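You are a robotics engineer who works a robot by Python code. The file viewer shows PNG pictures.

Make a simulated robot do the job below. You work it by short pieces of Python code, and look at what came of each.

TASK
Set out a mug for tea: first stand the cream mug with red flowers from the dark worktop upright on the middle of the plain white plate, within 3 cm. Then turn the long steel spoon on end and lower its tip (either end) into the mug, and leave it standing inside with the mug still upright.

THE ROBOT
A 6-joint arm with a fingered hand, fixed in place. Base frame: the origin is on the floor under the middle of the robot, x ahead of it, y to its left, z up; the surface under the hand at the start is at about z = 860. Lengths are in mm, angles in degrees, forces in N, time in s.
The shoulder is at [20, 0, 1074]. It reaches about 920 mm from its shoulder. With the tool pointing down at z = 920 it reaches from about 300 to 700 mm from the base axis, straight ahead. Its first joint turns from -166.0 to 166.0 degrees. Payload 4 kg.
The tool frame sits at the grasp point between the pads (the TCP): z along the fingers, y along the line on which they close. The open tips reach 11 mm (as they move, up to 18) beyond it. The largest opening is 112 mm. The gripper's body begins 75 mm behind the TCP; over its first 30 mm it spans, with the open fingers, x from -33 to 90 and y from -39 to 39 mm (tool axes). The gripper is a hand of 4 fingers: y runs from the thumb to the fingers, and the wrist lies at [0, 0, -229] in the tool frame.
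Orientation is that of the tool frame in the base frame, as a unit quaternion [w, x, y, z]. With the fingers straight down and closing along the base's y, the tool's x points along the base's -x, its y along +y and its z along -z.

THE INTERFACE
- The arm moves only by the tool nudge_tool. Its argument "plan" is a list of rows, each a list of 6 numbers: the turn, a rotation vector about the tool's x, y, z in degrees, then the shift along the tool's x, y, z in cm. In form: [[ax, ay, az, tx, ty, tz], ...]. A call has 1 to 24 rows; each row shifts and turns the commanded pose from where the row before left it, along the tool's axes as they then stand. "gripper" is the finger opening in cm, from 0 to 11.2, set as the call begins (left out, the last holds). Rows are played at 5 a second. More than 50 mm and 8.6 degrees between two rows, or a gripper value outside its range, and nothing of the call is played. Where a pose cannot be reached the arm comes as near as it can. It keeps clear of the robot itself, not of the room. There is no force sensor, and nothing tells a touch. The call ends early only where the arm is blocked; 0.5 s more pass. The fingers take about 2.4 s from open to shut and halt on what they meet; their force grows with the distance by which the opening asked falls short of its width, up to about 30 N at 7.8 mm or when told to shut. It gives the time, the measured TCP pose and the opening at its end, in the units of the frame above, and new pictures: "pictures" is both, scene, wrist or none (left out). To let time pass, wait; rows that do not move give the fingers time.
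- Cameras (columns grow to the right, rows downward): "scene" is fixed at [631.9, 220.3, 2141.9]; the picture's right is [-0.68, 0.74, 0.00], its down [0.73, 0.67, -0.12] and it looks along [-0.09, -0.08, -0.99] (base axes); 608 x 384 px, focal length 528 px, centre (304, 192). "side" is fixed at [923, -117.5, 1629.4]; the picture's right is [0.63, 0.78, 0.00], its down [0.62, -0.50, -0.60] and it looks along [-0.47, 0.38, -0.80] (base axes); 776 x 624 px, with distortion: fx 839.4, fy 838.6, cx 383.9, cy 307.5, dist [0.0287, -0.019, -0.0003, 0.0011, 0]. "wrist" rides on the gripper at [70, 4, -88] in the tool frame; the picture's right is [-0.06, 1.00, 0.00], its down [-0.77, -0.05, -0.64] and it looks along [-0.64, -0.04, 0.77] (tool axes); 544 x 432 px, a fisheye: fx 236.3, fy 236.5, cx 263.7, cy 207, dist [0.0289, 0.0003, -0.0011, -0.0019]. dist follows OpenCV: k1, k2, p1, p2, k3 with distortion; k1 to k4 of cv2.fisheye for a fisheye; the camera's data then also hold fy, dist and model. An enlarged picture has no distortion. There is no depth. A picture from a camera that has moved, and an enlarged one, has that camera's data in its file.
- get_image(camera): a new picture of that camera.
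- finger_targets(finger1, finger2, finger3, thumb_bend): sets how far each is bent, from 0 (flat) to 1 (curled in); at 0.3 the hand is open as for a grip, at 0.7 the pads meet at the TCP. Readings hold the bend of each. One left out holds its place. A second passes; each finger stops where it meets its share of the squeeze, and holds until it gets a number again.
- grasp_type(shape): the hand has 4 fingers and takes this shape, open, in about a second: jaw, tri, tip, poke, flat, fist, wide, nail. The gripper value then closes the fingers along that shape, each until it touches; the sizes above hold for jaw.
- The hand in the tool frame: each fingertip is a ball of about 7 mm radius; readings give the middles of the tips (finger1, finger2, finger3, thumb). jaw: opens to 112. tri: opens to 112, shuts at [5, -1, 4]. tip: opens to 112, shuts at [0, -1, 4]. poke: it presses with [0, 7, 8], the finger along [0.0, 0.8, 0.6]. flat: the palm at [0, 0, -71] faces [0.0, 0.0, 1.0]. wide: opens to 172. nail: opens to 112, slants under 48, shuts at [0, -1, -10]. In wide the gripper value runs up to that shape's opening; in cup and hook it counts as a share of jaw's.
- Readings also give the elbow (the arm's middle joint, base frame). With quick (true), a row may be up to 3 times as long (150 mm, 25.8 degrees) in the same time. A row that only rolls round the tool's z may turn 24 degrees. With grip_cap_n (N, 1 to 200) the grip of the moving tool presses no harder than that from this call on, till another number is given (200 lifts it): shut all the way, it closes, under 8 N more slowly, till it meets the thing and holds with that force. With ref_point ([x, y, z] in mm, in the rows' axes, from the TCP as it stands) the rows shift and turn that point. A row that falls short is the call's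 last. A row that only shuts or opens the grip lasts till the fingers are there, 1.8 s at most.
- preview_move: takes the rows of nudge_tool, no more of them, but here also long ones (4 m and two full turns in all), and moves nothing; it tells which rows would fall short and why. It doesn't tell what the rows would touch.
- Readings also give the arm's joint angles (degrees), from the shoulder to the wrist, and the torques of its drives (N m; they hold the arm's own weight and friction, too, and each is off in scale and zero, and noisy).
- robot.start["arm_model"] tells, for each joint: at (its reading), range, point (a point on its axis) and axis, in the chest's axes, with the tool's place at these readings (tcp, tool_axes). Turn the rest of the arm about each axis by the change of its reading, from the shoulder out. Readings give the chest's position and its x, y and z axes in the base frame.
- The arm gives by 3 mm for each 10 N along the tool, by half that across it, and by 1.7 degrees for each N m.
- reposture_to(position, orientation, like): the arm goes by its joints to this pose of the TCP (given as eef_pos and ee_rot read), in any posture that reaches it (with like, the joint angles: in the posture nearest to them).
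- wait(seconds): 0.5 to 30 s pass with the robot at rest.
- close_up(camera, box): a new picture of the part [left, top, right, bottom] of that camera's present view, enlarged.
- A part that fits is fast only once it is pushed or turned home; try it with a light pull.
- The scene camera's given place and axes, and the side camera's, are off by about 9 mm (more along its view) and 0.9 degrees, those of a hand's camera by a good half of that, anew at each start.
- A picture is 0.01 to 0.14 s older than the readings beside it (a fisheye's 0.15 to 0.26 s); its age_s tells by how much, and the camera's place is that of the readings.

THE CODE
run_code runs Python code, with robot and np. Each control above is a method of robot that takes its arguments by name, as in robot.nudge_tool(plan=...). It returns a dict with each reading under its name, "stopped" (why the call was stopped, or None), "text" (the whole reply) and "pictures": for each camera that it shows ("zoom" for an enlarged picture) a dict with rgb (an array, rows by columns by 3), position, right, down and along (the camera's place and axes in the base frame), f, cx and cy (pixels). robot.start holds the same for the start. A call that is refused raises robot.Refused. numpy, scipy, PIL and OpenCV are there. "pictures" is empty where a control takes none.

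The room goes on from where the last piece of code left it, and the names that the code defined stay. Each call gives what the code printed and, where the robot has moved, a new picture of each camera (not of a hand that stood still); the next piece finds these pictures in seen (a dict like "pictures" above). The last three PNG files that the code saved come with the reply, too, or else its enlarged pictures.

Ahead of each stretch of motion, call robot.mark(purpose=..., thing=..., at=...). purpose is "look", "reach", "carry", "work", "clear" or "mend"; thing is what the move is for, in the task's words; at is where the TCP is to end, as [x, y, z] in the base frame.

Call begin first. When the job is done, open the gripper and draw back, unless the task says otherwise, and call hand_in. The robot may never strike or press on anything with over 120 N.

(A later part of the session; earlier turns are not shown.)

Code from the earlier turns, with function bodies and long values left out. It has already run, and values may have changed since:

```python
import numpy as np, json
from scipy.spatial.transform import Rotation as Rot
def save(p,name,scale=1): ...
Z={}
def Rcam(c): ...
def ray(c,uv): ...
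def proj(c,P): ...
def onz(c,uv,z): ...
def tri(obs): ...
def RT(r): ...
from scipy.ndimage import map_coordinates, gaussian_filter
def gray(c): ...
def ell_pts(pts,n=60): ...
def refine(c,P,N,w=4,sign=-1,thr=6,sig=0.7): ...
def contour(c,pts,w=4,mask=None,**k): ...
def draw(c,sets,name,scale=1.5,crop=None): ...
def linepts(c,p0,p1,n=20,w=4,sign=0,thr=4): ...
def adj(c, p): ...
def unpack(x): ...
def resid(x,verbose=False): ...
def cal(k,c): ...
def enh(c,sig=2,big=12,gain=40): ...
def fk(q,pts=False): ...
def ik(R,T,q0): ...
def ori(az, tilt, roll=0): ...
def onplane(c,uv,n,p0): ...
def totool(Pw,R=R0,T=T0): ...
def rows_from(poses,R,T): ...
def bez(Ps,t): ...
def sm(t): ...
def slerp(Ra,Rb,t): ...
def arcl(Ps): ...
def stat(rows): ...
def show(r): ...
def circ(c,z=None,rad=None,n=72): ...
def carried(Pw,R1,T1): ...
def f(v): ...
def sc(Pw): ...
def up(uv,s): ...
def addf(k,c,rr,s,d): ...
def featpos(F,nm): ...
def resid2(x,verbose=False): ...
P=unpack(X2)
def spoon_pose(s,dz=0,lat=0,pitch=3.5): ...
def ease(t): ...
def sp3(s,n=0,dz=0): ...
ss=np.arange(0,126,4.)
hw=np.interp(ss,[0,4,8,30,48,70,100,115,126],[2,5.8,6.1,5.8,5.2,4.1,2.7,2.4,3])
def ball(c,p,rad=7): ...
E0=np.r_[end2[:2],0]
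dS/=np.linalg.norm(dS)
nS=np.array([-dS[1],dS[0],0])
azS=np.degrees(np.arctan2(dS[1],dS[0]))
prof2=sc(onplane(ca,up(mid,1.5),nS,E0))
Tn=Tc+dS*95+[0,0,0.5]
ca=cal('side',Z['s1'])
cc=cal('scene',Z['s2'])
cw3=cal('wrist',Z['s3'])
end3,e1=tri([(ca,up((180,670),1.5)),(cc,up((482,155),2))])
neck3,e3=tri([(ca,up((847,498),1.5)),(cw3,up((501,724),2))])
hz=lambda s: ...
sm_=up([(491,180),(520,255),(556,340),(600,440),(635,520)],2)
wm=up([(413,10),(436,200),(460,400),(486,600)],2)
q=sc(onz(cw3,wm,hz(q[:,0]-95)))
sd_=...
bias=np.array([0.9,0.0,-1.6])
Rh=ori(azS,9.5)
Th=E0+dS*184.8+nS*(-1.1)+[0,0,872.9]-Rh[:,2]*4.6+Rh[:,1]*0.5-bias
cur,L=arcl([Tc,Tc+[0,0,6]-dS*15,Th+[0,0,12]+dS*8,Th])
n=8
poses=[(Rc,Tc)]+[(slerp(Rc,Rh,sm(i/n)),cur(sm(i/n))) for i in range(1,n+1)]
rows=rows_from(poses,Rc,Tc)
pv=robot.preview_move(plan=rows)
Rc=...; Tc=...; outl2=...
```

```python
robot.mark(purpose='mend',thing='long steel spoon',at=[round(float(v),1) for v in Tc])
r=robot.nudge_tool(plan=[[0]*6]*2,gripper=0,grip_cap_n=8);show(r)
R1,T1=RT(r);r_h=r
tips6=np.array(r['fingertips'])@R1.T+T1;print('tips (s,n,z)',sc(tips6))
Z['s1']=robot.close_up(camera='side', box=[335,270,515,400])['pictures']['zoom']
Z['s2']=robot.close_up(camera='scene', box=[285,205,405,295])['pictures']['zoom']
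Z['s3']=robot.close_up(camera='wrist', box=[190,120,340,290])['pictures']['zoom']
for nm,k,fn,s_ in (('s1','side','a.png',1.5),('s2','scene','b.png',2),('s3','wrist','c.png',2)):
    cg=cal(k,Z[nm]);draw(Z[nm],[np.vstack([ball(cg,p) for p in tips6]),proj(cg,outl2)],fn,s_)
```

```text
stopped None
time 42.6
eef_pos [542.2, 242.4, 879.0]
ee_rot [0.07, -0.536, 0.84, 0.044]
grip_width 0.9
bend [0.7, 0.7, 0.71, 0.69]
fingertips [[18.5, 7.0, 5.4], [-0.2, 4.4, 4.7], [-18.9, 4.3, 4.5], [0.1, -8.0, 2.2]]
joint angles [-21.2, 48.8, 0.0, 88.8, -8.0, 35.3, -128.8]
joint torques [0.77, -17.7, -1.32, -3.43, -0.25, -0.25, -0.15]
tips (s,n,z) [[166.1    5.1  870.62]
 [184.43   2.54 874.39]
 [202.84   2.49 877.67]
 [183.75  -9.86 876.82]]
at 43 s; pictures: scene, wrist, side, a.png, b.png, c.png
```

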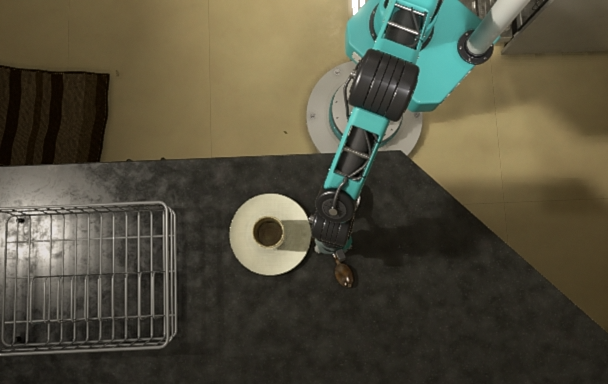

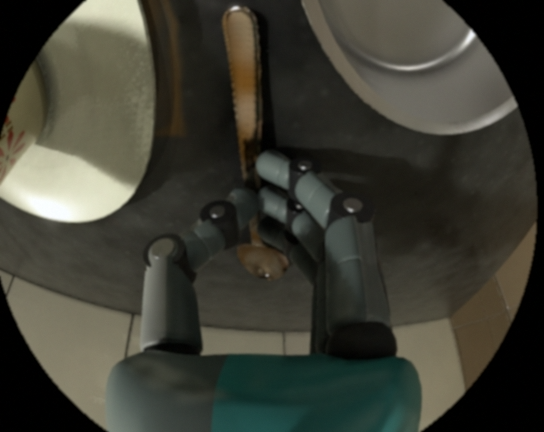

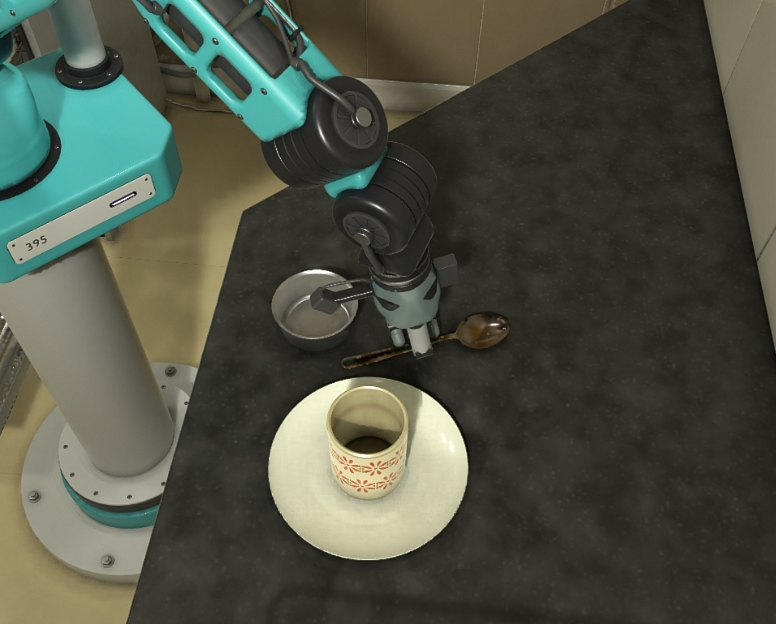

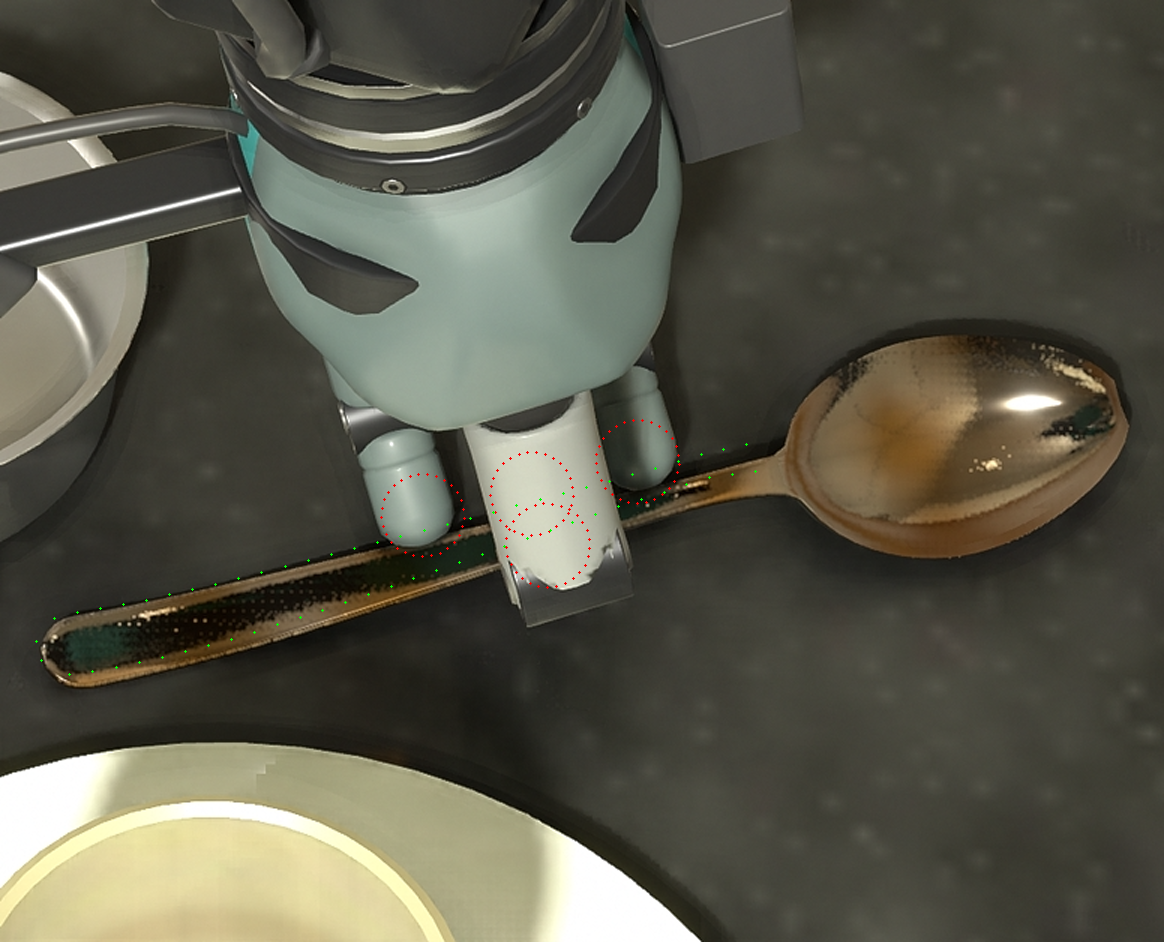

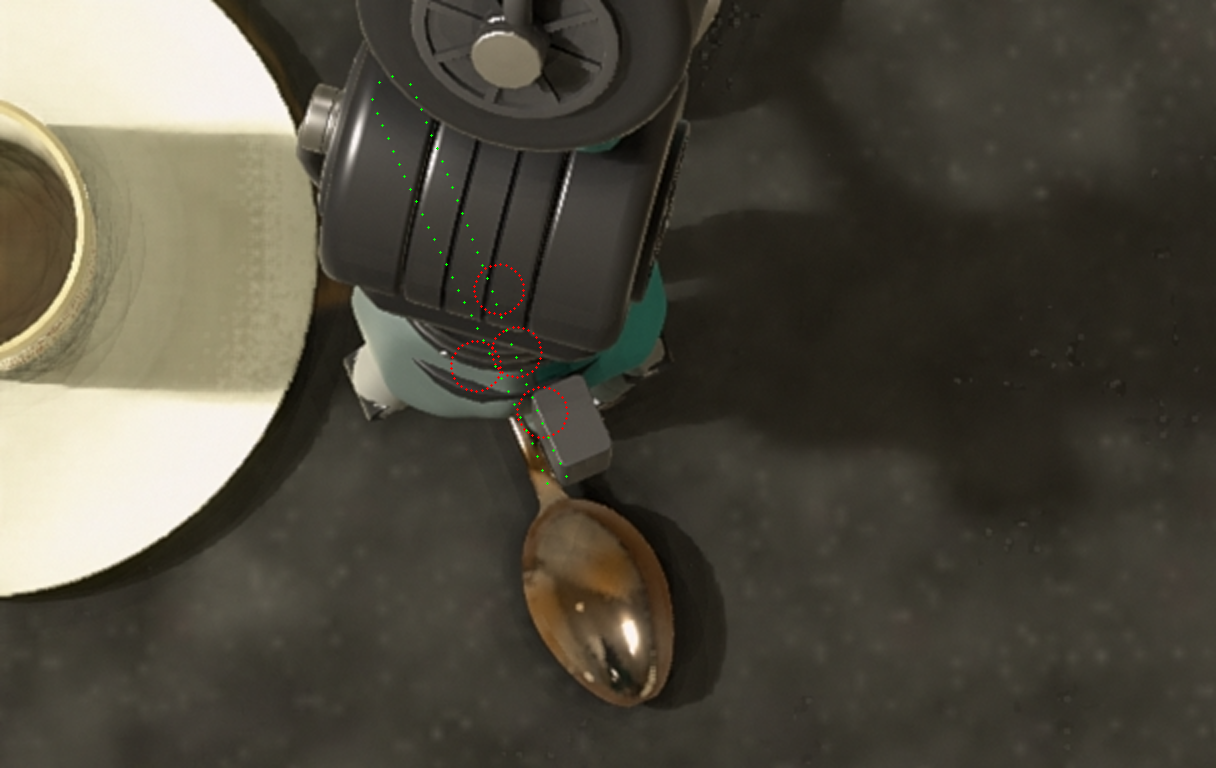

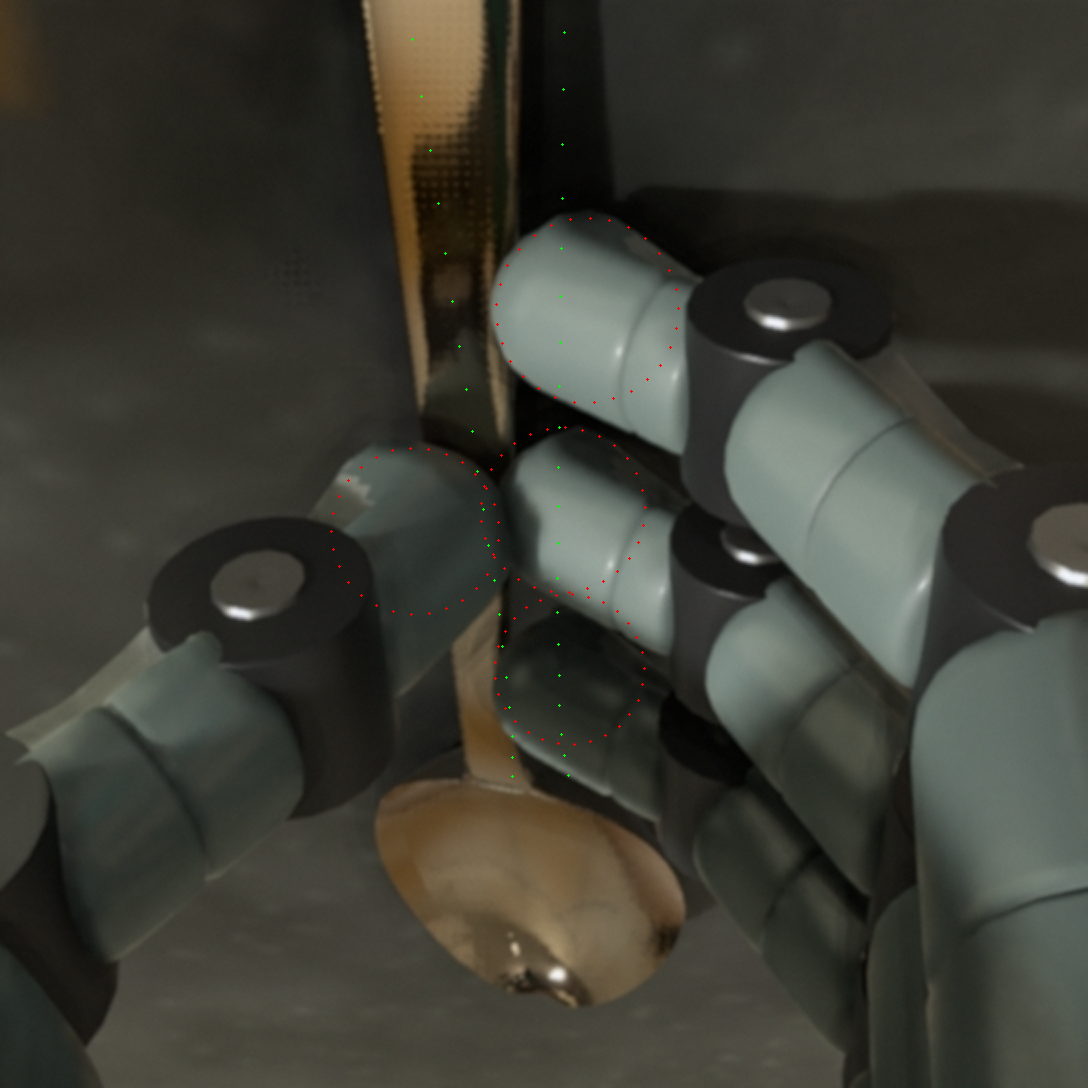

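```python
Tn=Tc+[0,0,24]
poses=[(Rc,Tc+(Tn-Tc)*s_) for s_ in (0.08,0.35,0.75,1)]
rows=rows_from(poses,Rc,Tc)
robot.mark(purpose='mend',thing='long steel spoon',at=[round(float(v),1) for v in Tn])
r=robot.nudge_tool(plan=rows,gripper=4.0);Tc=Tn;show(r)
z=robot.close_up(camera='side', box=[335,270,515,400])['pictures']['zoom'];save(z,'a.png',1.3)
```

```text
stopped None
time 43.8
eef_pos [541.2, 243.4, 901.8]
ee_rot [0.07, -0.536, 0.84, 0.044]
grip_width 39.0
bend [0.56, 0.56, 0.56, 0.56]
fingertips [[19.4, 27.0, 4.9], [0.0, 25.8, 5.1], [-18.7, 26.3, 4.8], [-0.2, -27.6, 2.4]]
joint angles [-21.2, 46.7, 0.0, 88.2, -8.4, 38.0, -128.3]
joint torques [1.31, -18.46, -1.35, -4.94, -0.26, -0.15, -0.15]
at 44 s; pictures: scene, wrist, side, a.png
```

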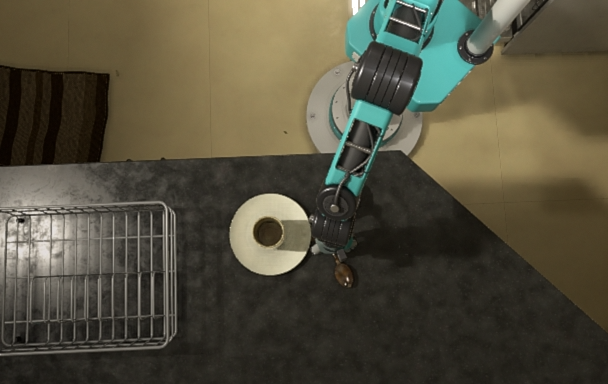

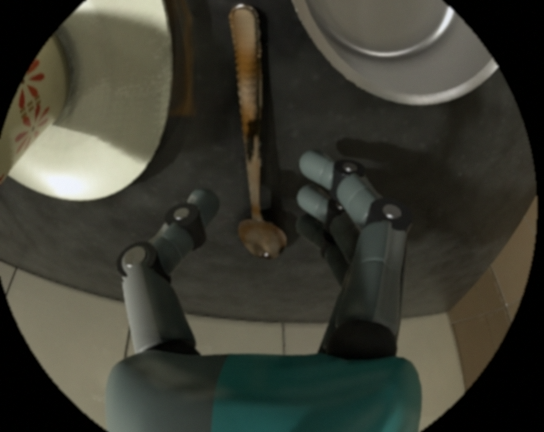

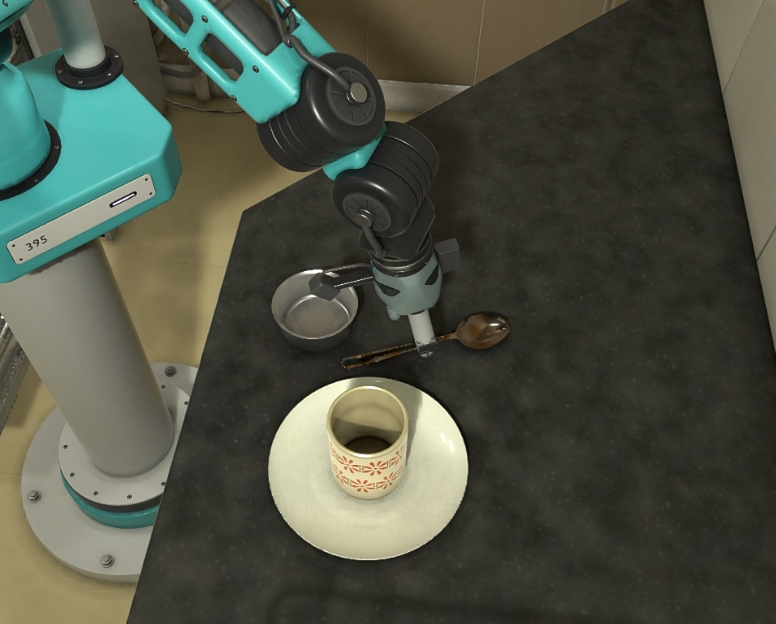

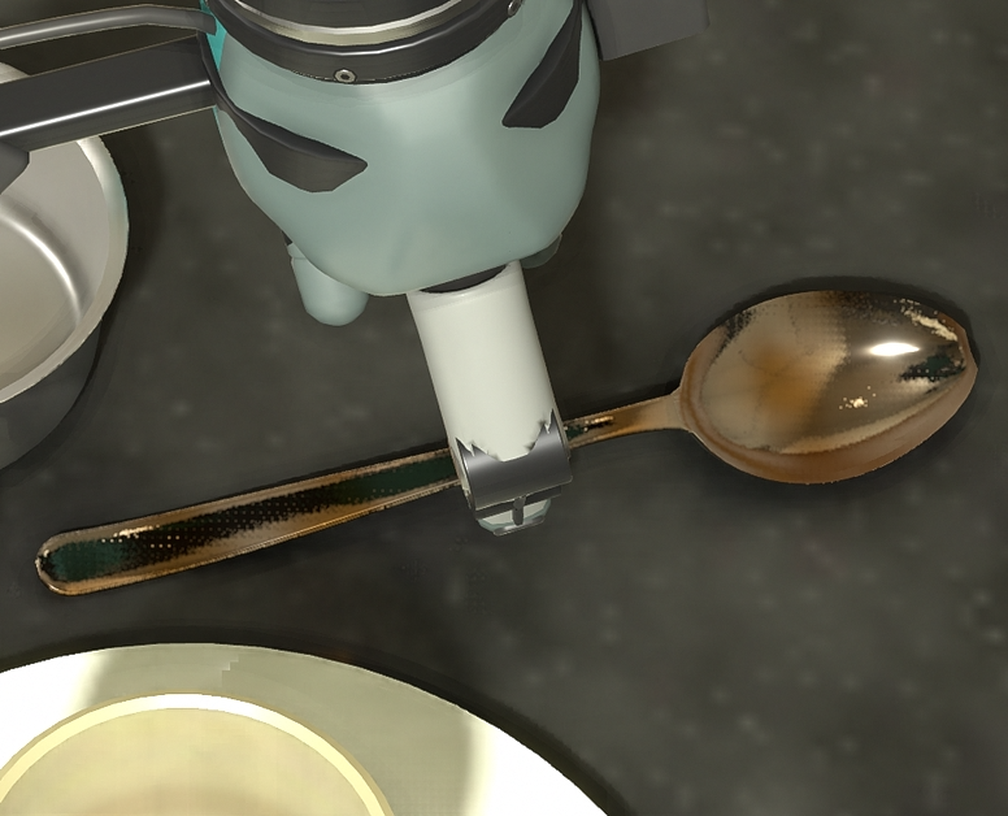

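```python
Tn=Tc+[0,0,-14]-dS*1.0-nS*2.0
robot.mark(purpose='mend',thing='long steel spoon',at=[round(float(v),1) for v in Tn])
r=robot.grasp_type(shape='nail');show(r)
n=10;poses=[(Rc,Tc+(Tn-Tc)*sm((i-3)/7)) for i in range(1,n+1)]
rows=rows_from(poses,Rc,Tc);rows[0][5]=0.001;rows[1][5]=-0.001
r=robot.nudge_tool(plan=rows,gripper=2.4);Tc=Tn;show(r)
R1,T1=RT(r);print(T1-Tc);r_n=r
tips6=np.array(r['fingertips'])@R1.T+T1;print('tips (s,n,z)',sc(tips6))
Z['s1']=robot.close_up(camera='side', box=[335,270,515,400])['pictures']['zoom']
Z['s2']=robot.close_up(camera='scene', box=[285,205,405,295])['pictures']['zoom']
Z['s3']=robot.close_up(camera='wrist', box=[180,150,350,290])['pictures']['zoom']
for nm,k,fn,s_ in (('s1','side','a.png',1.5),('s2','scene','b.png',2),('s3','wrist','c.png',2)):
    cg=cal(k,Z[nm]);draw(Z[nm],[np.vstack([ball(cg,p) for p in tips6]),proj(cg,outl2)],fn,s_)
```

```text
stopped None
time 44.7
eef_pos [541.4, 243.3, 901.5]
ee_rot [0.07, -0.536, 0.84, 0.044]
grip_width 110.9
bend [0.09, 0.3, 0.08, 0.33]
fingertips [[18.9, 81.3, -5.7], [-0.8, 62.5, 3.8], [-19.2, 81.6, -6.7], [-0.1, -59.8, 4.0]]
joint angles [-21.2, 46.7, 0.0, 88.2, -8.4, 38.0, -128.4]
joint torques [0.88, -19.2, -1.26, -4.65, -0.29, -0.22, -0.11]
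stopped None
time 49.2
eef_pos [543.0, 240.9, 887.3]
ee_rot [0.07, -0.536, 0.84, 0.044]
grip_width 23.7
bend [0.05, 0.67, 0.06, 0.5]
fingertips [[18.9, 83.2, -7.2], [0.6, 17.4, -9.6], [-19.2, 81.6, -6.7], [0.8, -20.2, -11.3]]
joint angles [-21.1, 48.1, 0.0, 88.4, -8.2, 36.4, -128.8]
joint torques [0.51, -18.91, -1.33, -4.75, -0.27, -0.12, -0.06]
[ 1.21 -0.8  -1.74]
tips (s,n,z) [[162.43  79.94 891.19]
 [180.24  14.19 896.65]
 [200.09  78.44 896.98]
 [179.85 -23.41 898.34]]
at 49 s; pictures: scene, wrist, side, a.png, b.png, c.png
```

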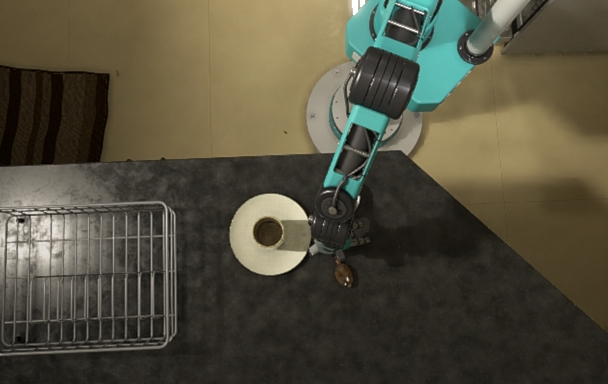

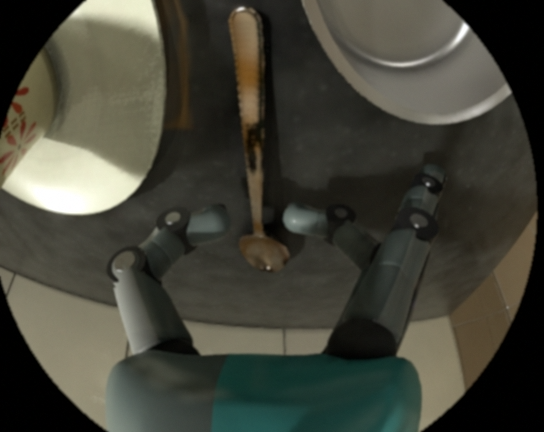

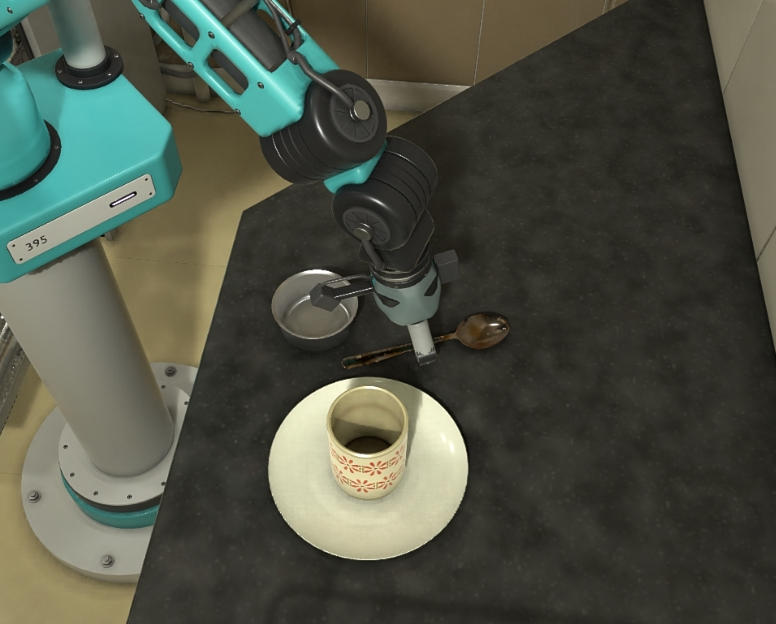

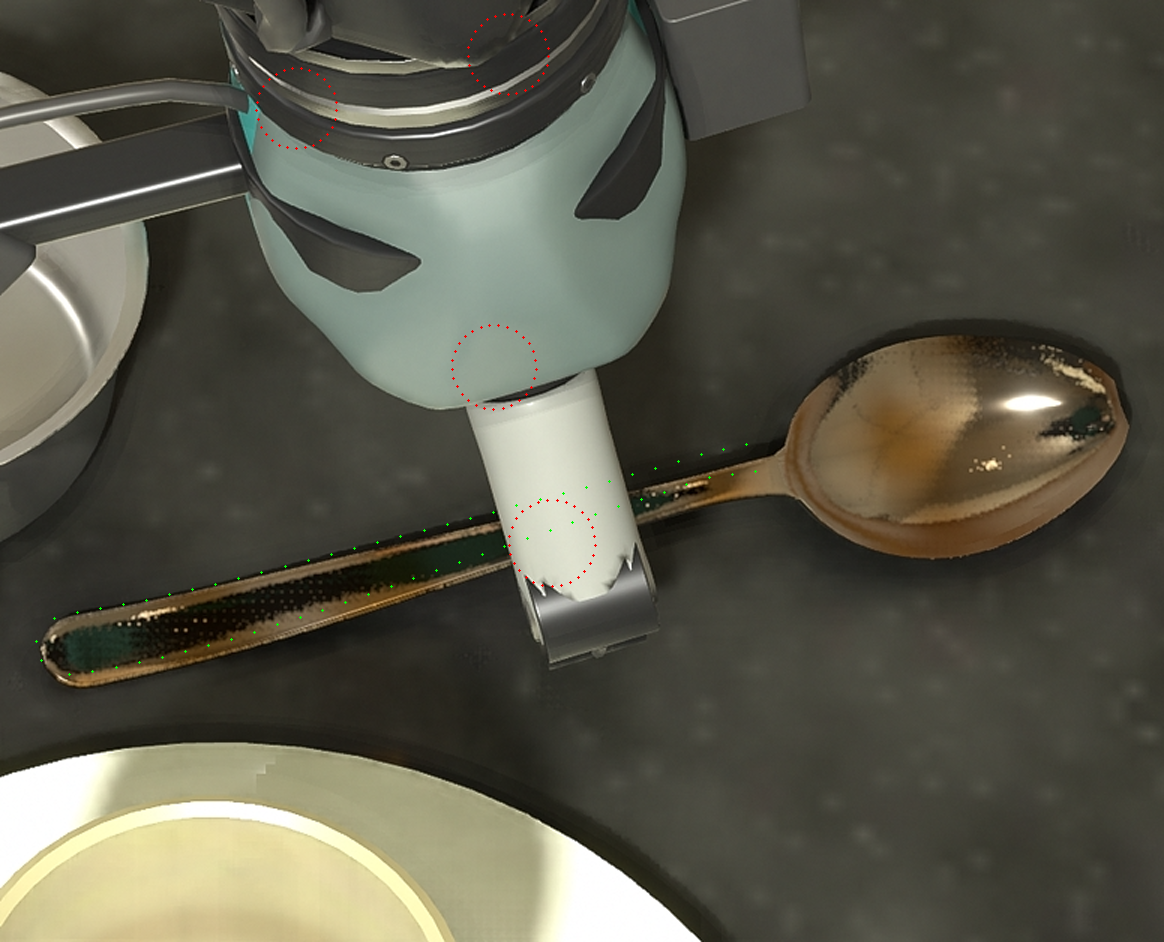

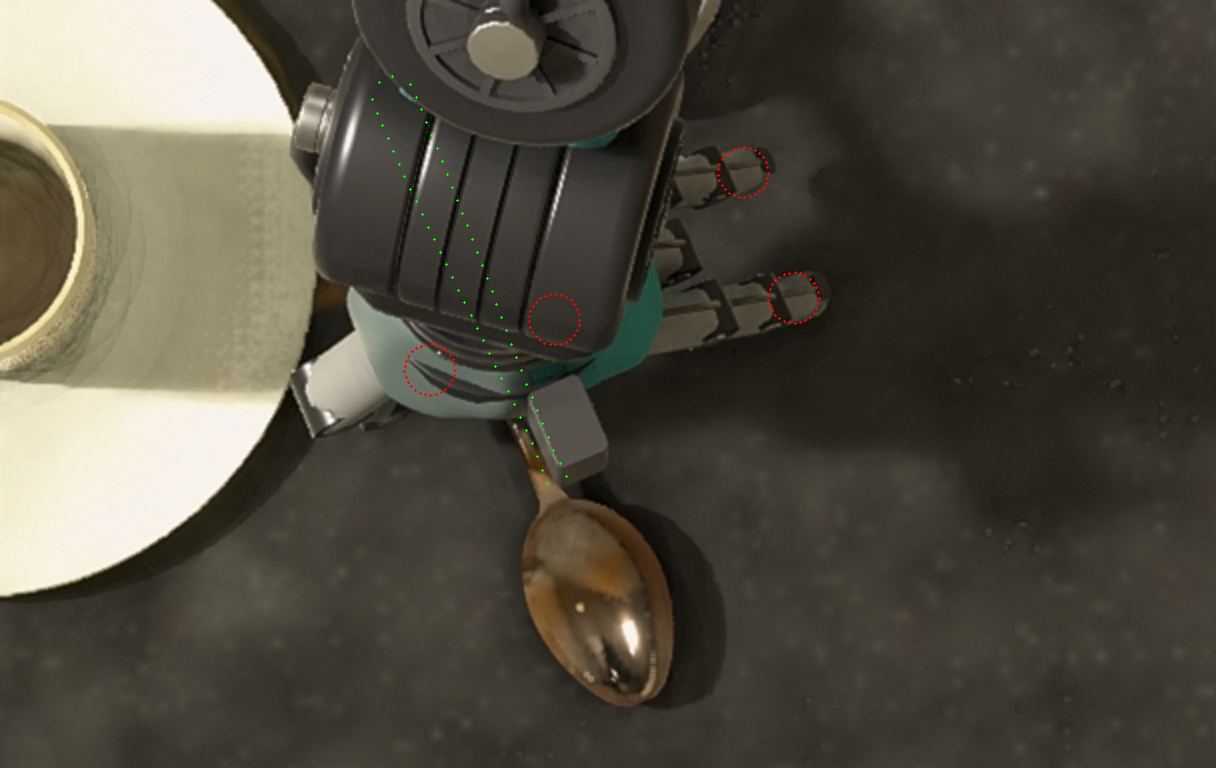

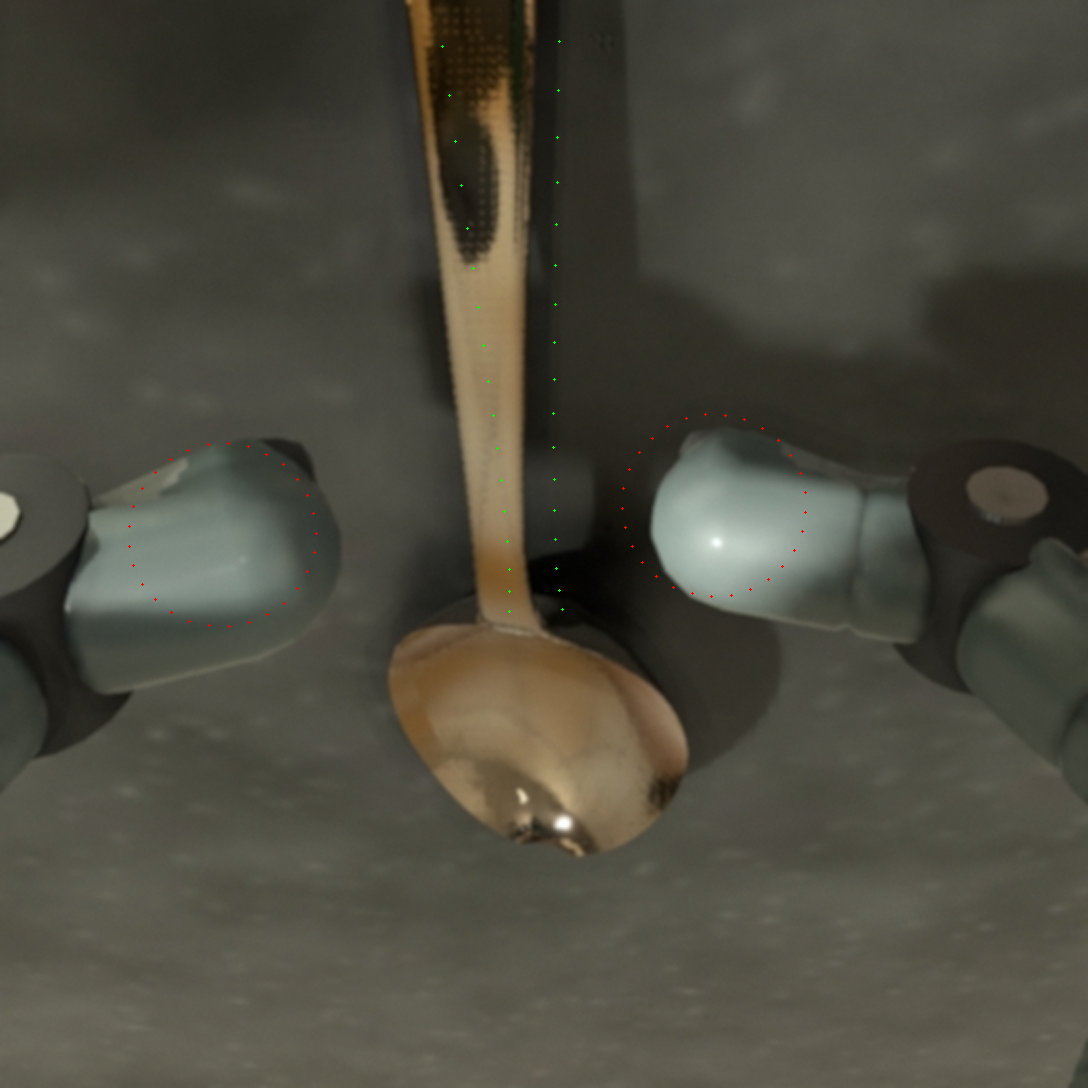

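```python
ca=cal('side',Z['s1']);cc=cal('scene',Z['s2'])
neck4,e=tri([(ca,up((790,472),1.5)),(cc,up((555,505),2))]);print('neck',sc(neck4),e)
tip4,e=tri([(ca,up((1125,402),1.5)),(cc,up((633,705),2))]);print('tip',sc(tip4),e)
# precise handle edges in the side picture
def edges(c,u,v0,v1):
    g=gaussian_filter(c['rgb'].astype(float),(0.7,2,0));col=g[:,int(u)];d=col[:,0]-col[:,2]
    return d[v0:v1]
z=robot.close_up(camera='side', box=[335,320,465,385])['pictures']['zoom'];Z['s4']=z;save(z,'a.png',2)
Wn=robot.get_image(camera='wrist')['pictures']['wrist'];print(Wn['position']-(T1+R1@[70,4,-88]))
z=robot.close_up(camera='wrist', box=[170,0,340,170])['pictures']['zoom'];Z['s5']=z;save(z,'b.png',2)
```

```text
neck [[228.22  -3.99 874.82]] [0.1, 0.1]
tip [[287.49  -5.44 877.46]] [0.3, 0.3]
[-0.39  1.55  1.04]
at 49 s; pictures: a.png, b.png
```

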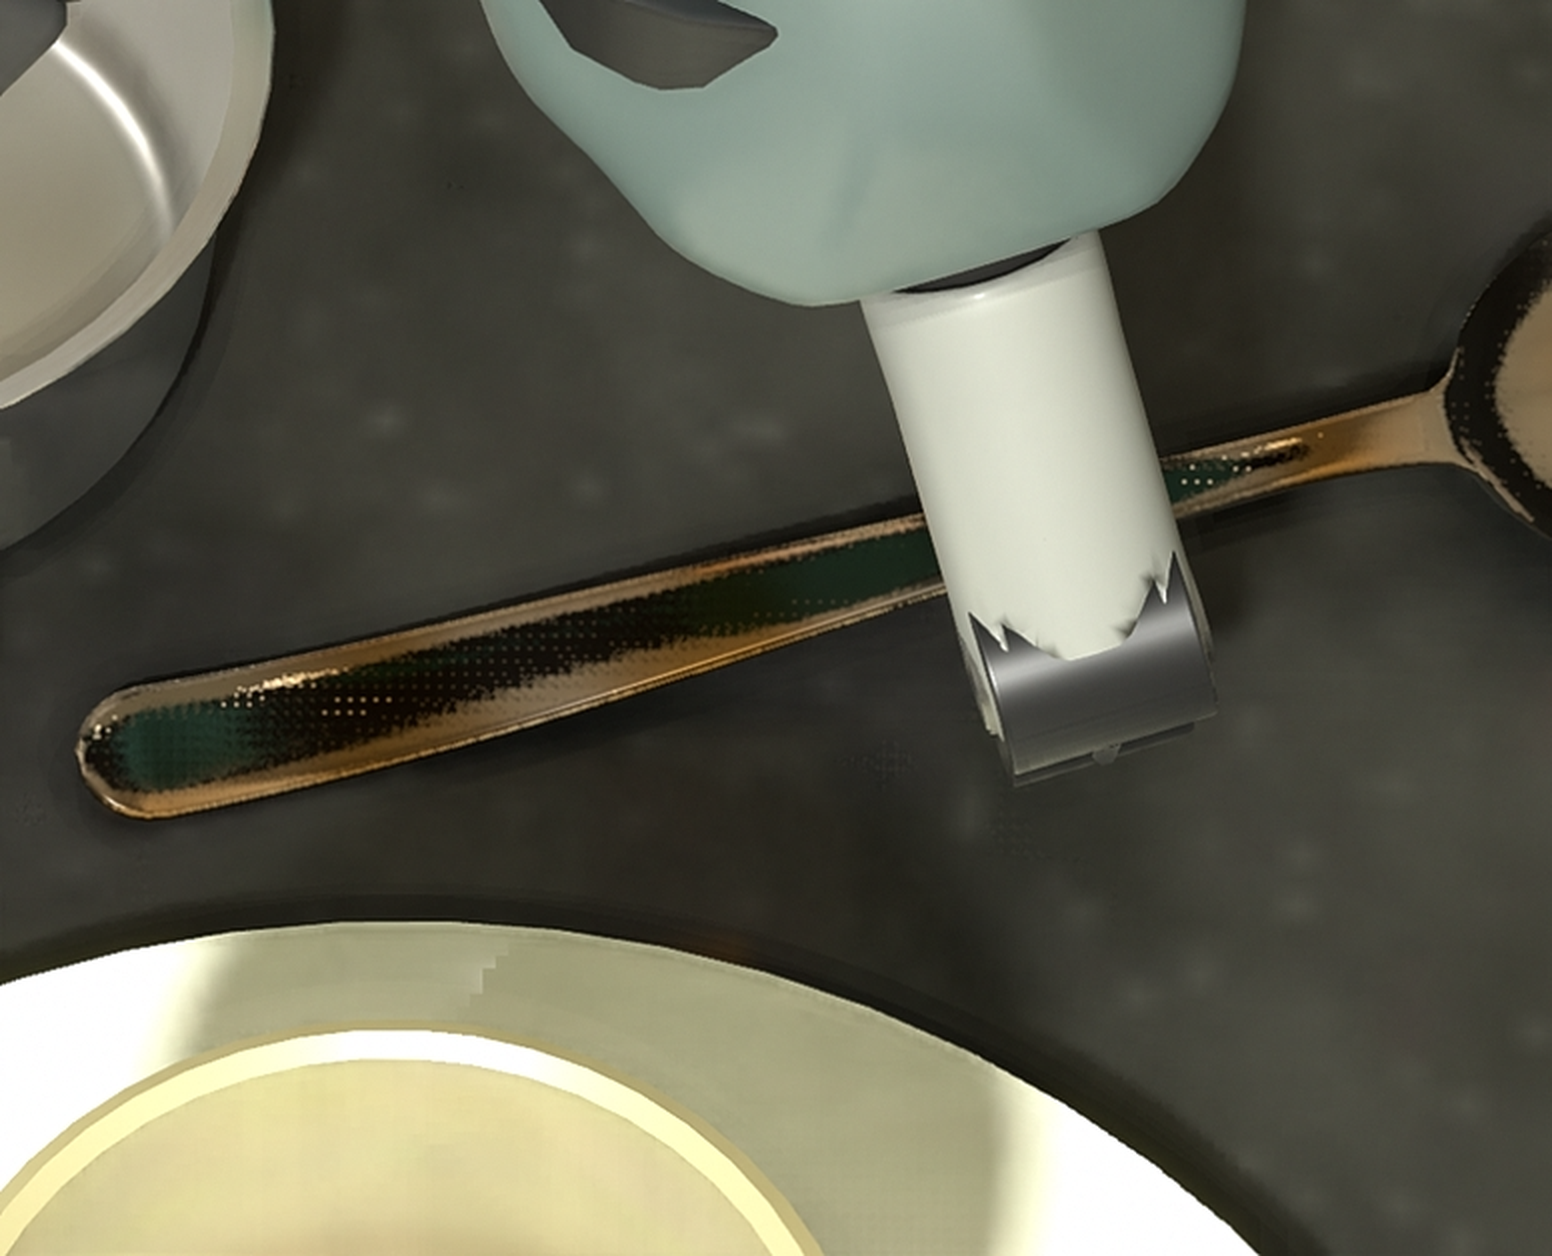

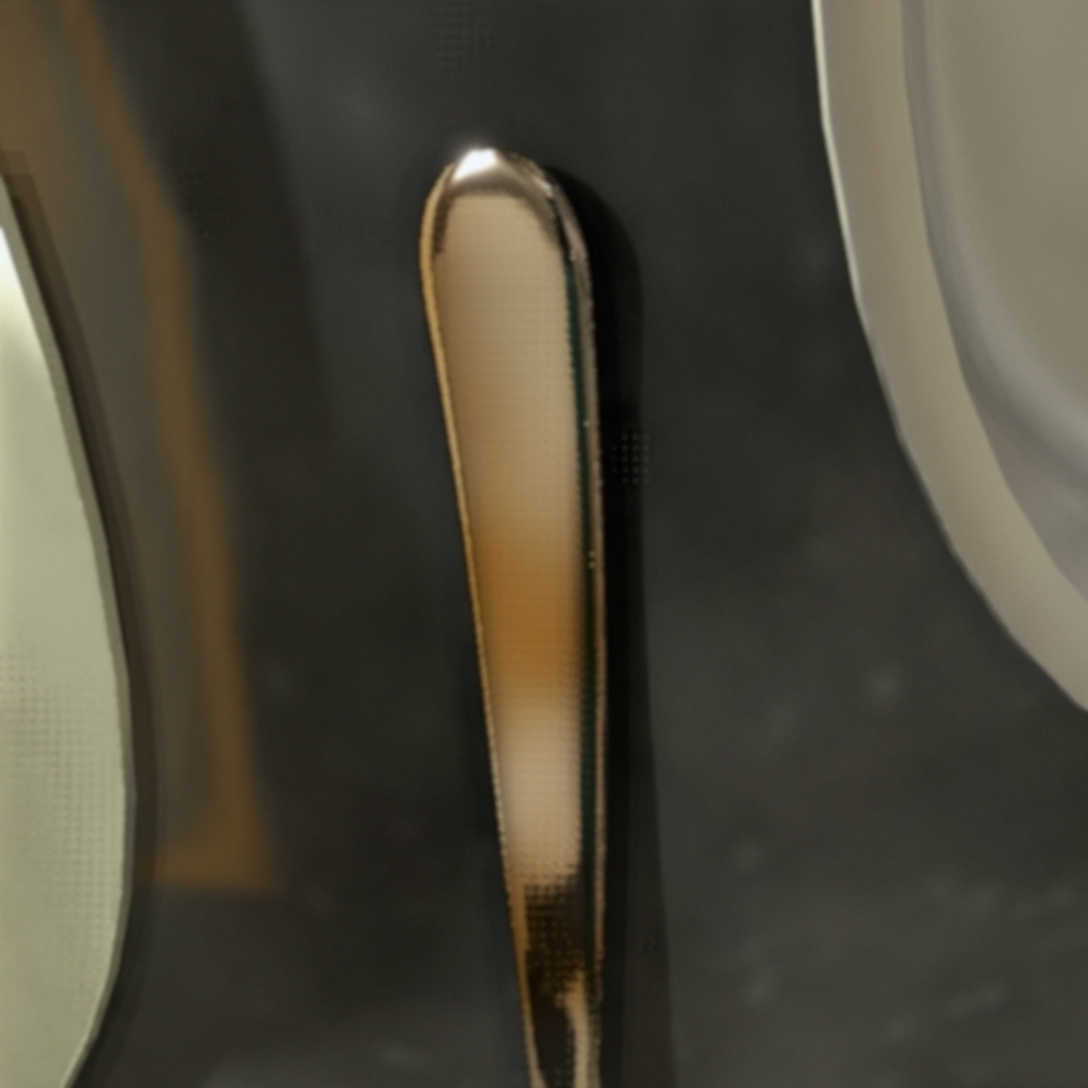

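```python
c4_=cal('side',Z['s4']);c5_=cal('wrist',Z['s5'])
print('end',sc(tri([(c4_,up((78,762),2)),(c5_,up((495,148),2))])[0]),sc(onz(c4_,up([(78,762)],2),864)))
mids=up([(200,(675+812)/2),(400,(632+765)/2),(600,(586+702)/2),(800,(541+638)/2),(910,(514+604)/2),(1250,(437+498)/2)],2)
for n_ in (-2.5,-3.5): print(n_,sc(onplane(c4_,mids,nS,E0+nS*n_))[:,[0,2]].T)
wm=up([(508,280),(532,500),(546,700),(556,900),(565,1070)],2)
q=sc(onz(c5_,wm,866));q=sc(onz(c5_,wm,hz(q[:,0]-98.5)));print('wrist',q)
cg=cal('wrist',Z['s3']);
for nm,uv,p in (('thumb',(240,548),tips6[3]),('f2',(735,522),tips6[1])):
    print(nm,sc(onz(cg,up([uv],2),p[2])),sc(p))
q=sc(onz(cg,up([(480,150),(488,350),(500,550)],2),872));print(sc(onz(cg,up([(480,150),(488,350),(500,550)],2),hz(q[:,0]-98.5))))
```

```text
end [[ 98.41  -3.02 863.66]] [[ 98.1   -3.21 864.  ]]
-2.5 [[109.57 128.34 147.2  166.1  176.51 208.77]
 [861.81 862.47 864.72 866.97 868.3  871.95]]
-3.5 [[109.39 128.12 146.94 165.8  176.19 208.39]
 [863.38 864.04 866.28 868.52 869.85 873.49]]
wrist [[105.2   -2.97 862.75]
 [118.5   -2.53 862.32]
 [133.63  -2.63 863.6 ]
 [152.43  -3.09 866.54]
 [171.97  -3.46 870.7 ]]
thumb [[181.64 -22.49 898.34]] [[179.85 -23.41 898.34]]
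f2 [[182.46  16.02 896.65]] [[180.24  14.19 896.65]]
[[167.04  -3.36 868.71]
 [186.37  -3.95 872.79]
 [210.43  -4.3  877.62]]
at 49 s; pictures: none, as the robot has not moved
```

```python
bias=np.array([1.0,-0.1,-1.4])
Rn=ori(azS-0.5,9.5)@Rot.from_euler('x',-6,degrees=True).as_matrix()
Hp=E0+dS*169.5+nS*(-3.6)+[0,0,868.9]
Tn=Hp-Rn@np.array([0.3,-0.8,-5.1])-bias
n=6;cur,L=arcl([Tc,Tc+(Tn-Tc)*[.7,.7,.2],Tn+[0,0,10],Tn])
poses=[(slerp(Rc,Rn,sm(i/n/0.7)),cur(sm(i/n))) for i in range(1,n+1)]
rows=rows_from(poses,Rc,Tc);stat(rows)
pv=robot.preview_move(plan=rows);print(pv['text'])
if 'every row is in reach' in pv['text']:
    robot.mark(purpose='mend',thing='long steel spoon',at=[round(float(v),1) for v in Tn])
    r=robot.nudge_tool(plan=rows);show(r);Rc,Tc=Rn,Tn
    R1,T1=RT(r);print(Tc,T1-Tc,np.degrees(Rot.from_matrix(Rc.T@R1).as_rotvec()))
    tips6=np.array(r['fingertips'])@R1.T+T1;print('tips (s,n,z)',sc(tips6))
    ctr=E0+(ss+98.6)[:,None]*dS+np.interp(ss,[0,70,130],[-3,-3.6,-4.1])[:,None]*nS+np.c_[0*ss,0*ss,hz(ss)+np.interp(ss,[0,130],[0.7,-1.4])]
    outl2=np.vstack([ctr+hw[:,None]*nS,ctr-hw[:,None]*nS])
    Z['s1']=robot.close_up(camera='side', box=[335,270,515,400])['pictures']['zoom']
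    Z['s3']=robot.close_up(camera='wrist', box=[180,150,350,290])['pictures']['zoom']
    for nm,k,fn,s_ in (('s1','side','a.png',1.5),('s3','wrist','c.png',2)):
        cg=cal(k,Z[nm]);draw(Z[nm],[np.vstack([ball(cg,p) for p in tips6]),proj(cg,outl2)],fn,s_)
```

```text
n 6 mm [2. 5. 7. 7. 5. 2.] deg [0.8 1.9 2.  1.1 0.  0. ]
every row is in reach
fingertips at the last pose, as now bent (base frame): [[454.0, 247.0, 877.0], [521.0, 236.0, 876.0], [471.0, 280.0, 883.0], [556.0, 221.0, 873.0]]
stopped None
time 50.6
eef_pos [537.6, 230.4, 864.1]
ee_rot [0.042, -0.536, 0.838, 0.088]
grip_width 23.7
bend [0.05, 0.67, 0.06, 0.5]
fingertips [[18.9, 83.2, -7.2], [0.6, 17.4, -9.6], [-19.2, 81.6, -6.7], [0.8, -20.2, -11.3]]
joint angles [-17.7, 51.5, 0.0, 86.6, -14.1, 38.9, -128.4]
joint torques [0.66, -19.78, -1.29, -4.07, -0.31, -0.29, -0.14]
[536.15 230.69 865.43] [ 1.45 -0.29 -1.33] [-0.01  0.04 -0.26]
tips (s,n,z) [[149.74  79.32 876.58]
 [168.25  13.55 875.2 ]
 [187.42  77.62 882.21]
 [168.27 -24.03 872.98]]
at 51 s; pictures: scene, wrist, side, a.png, c.png
```

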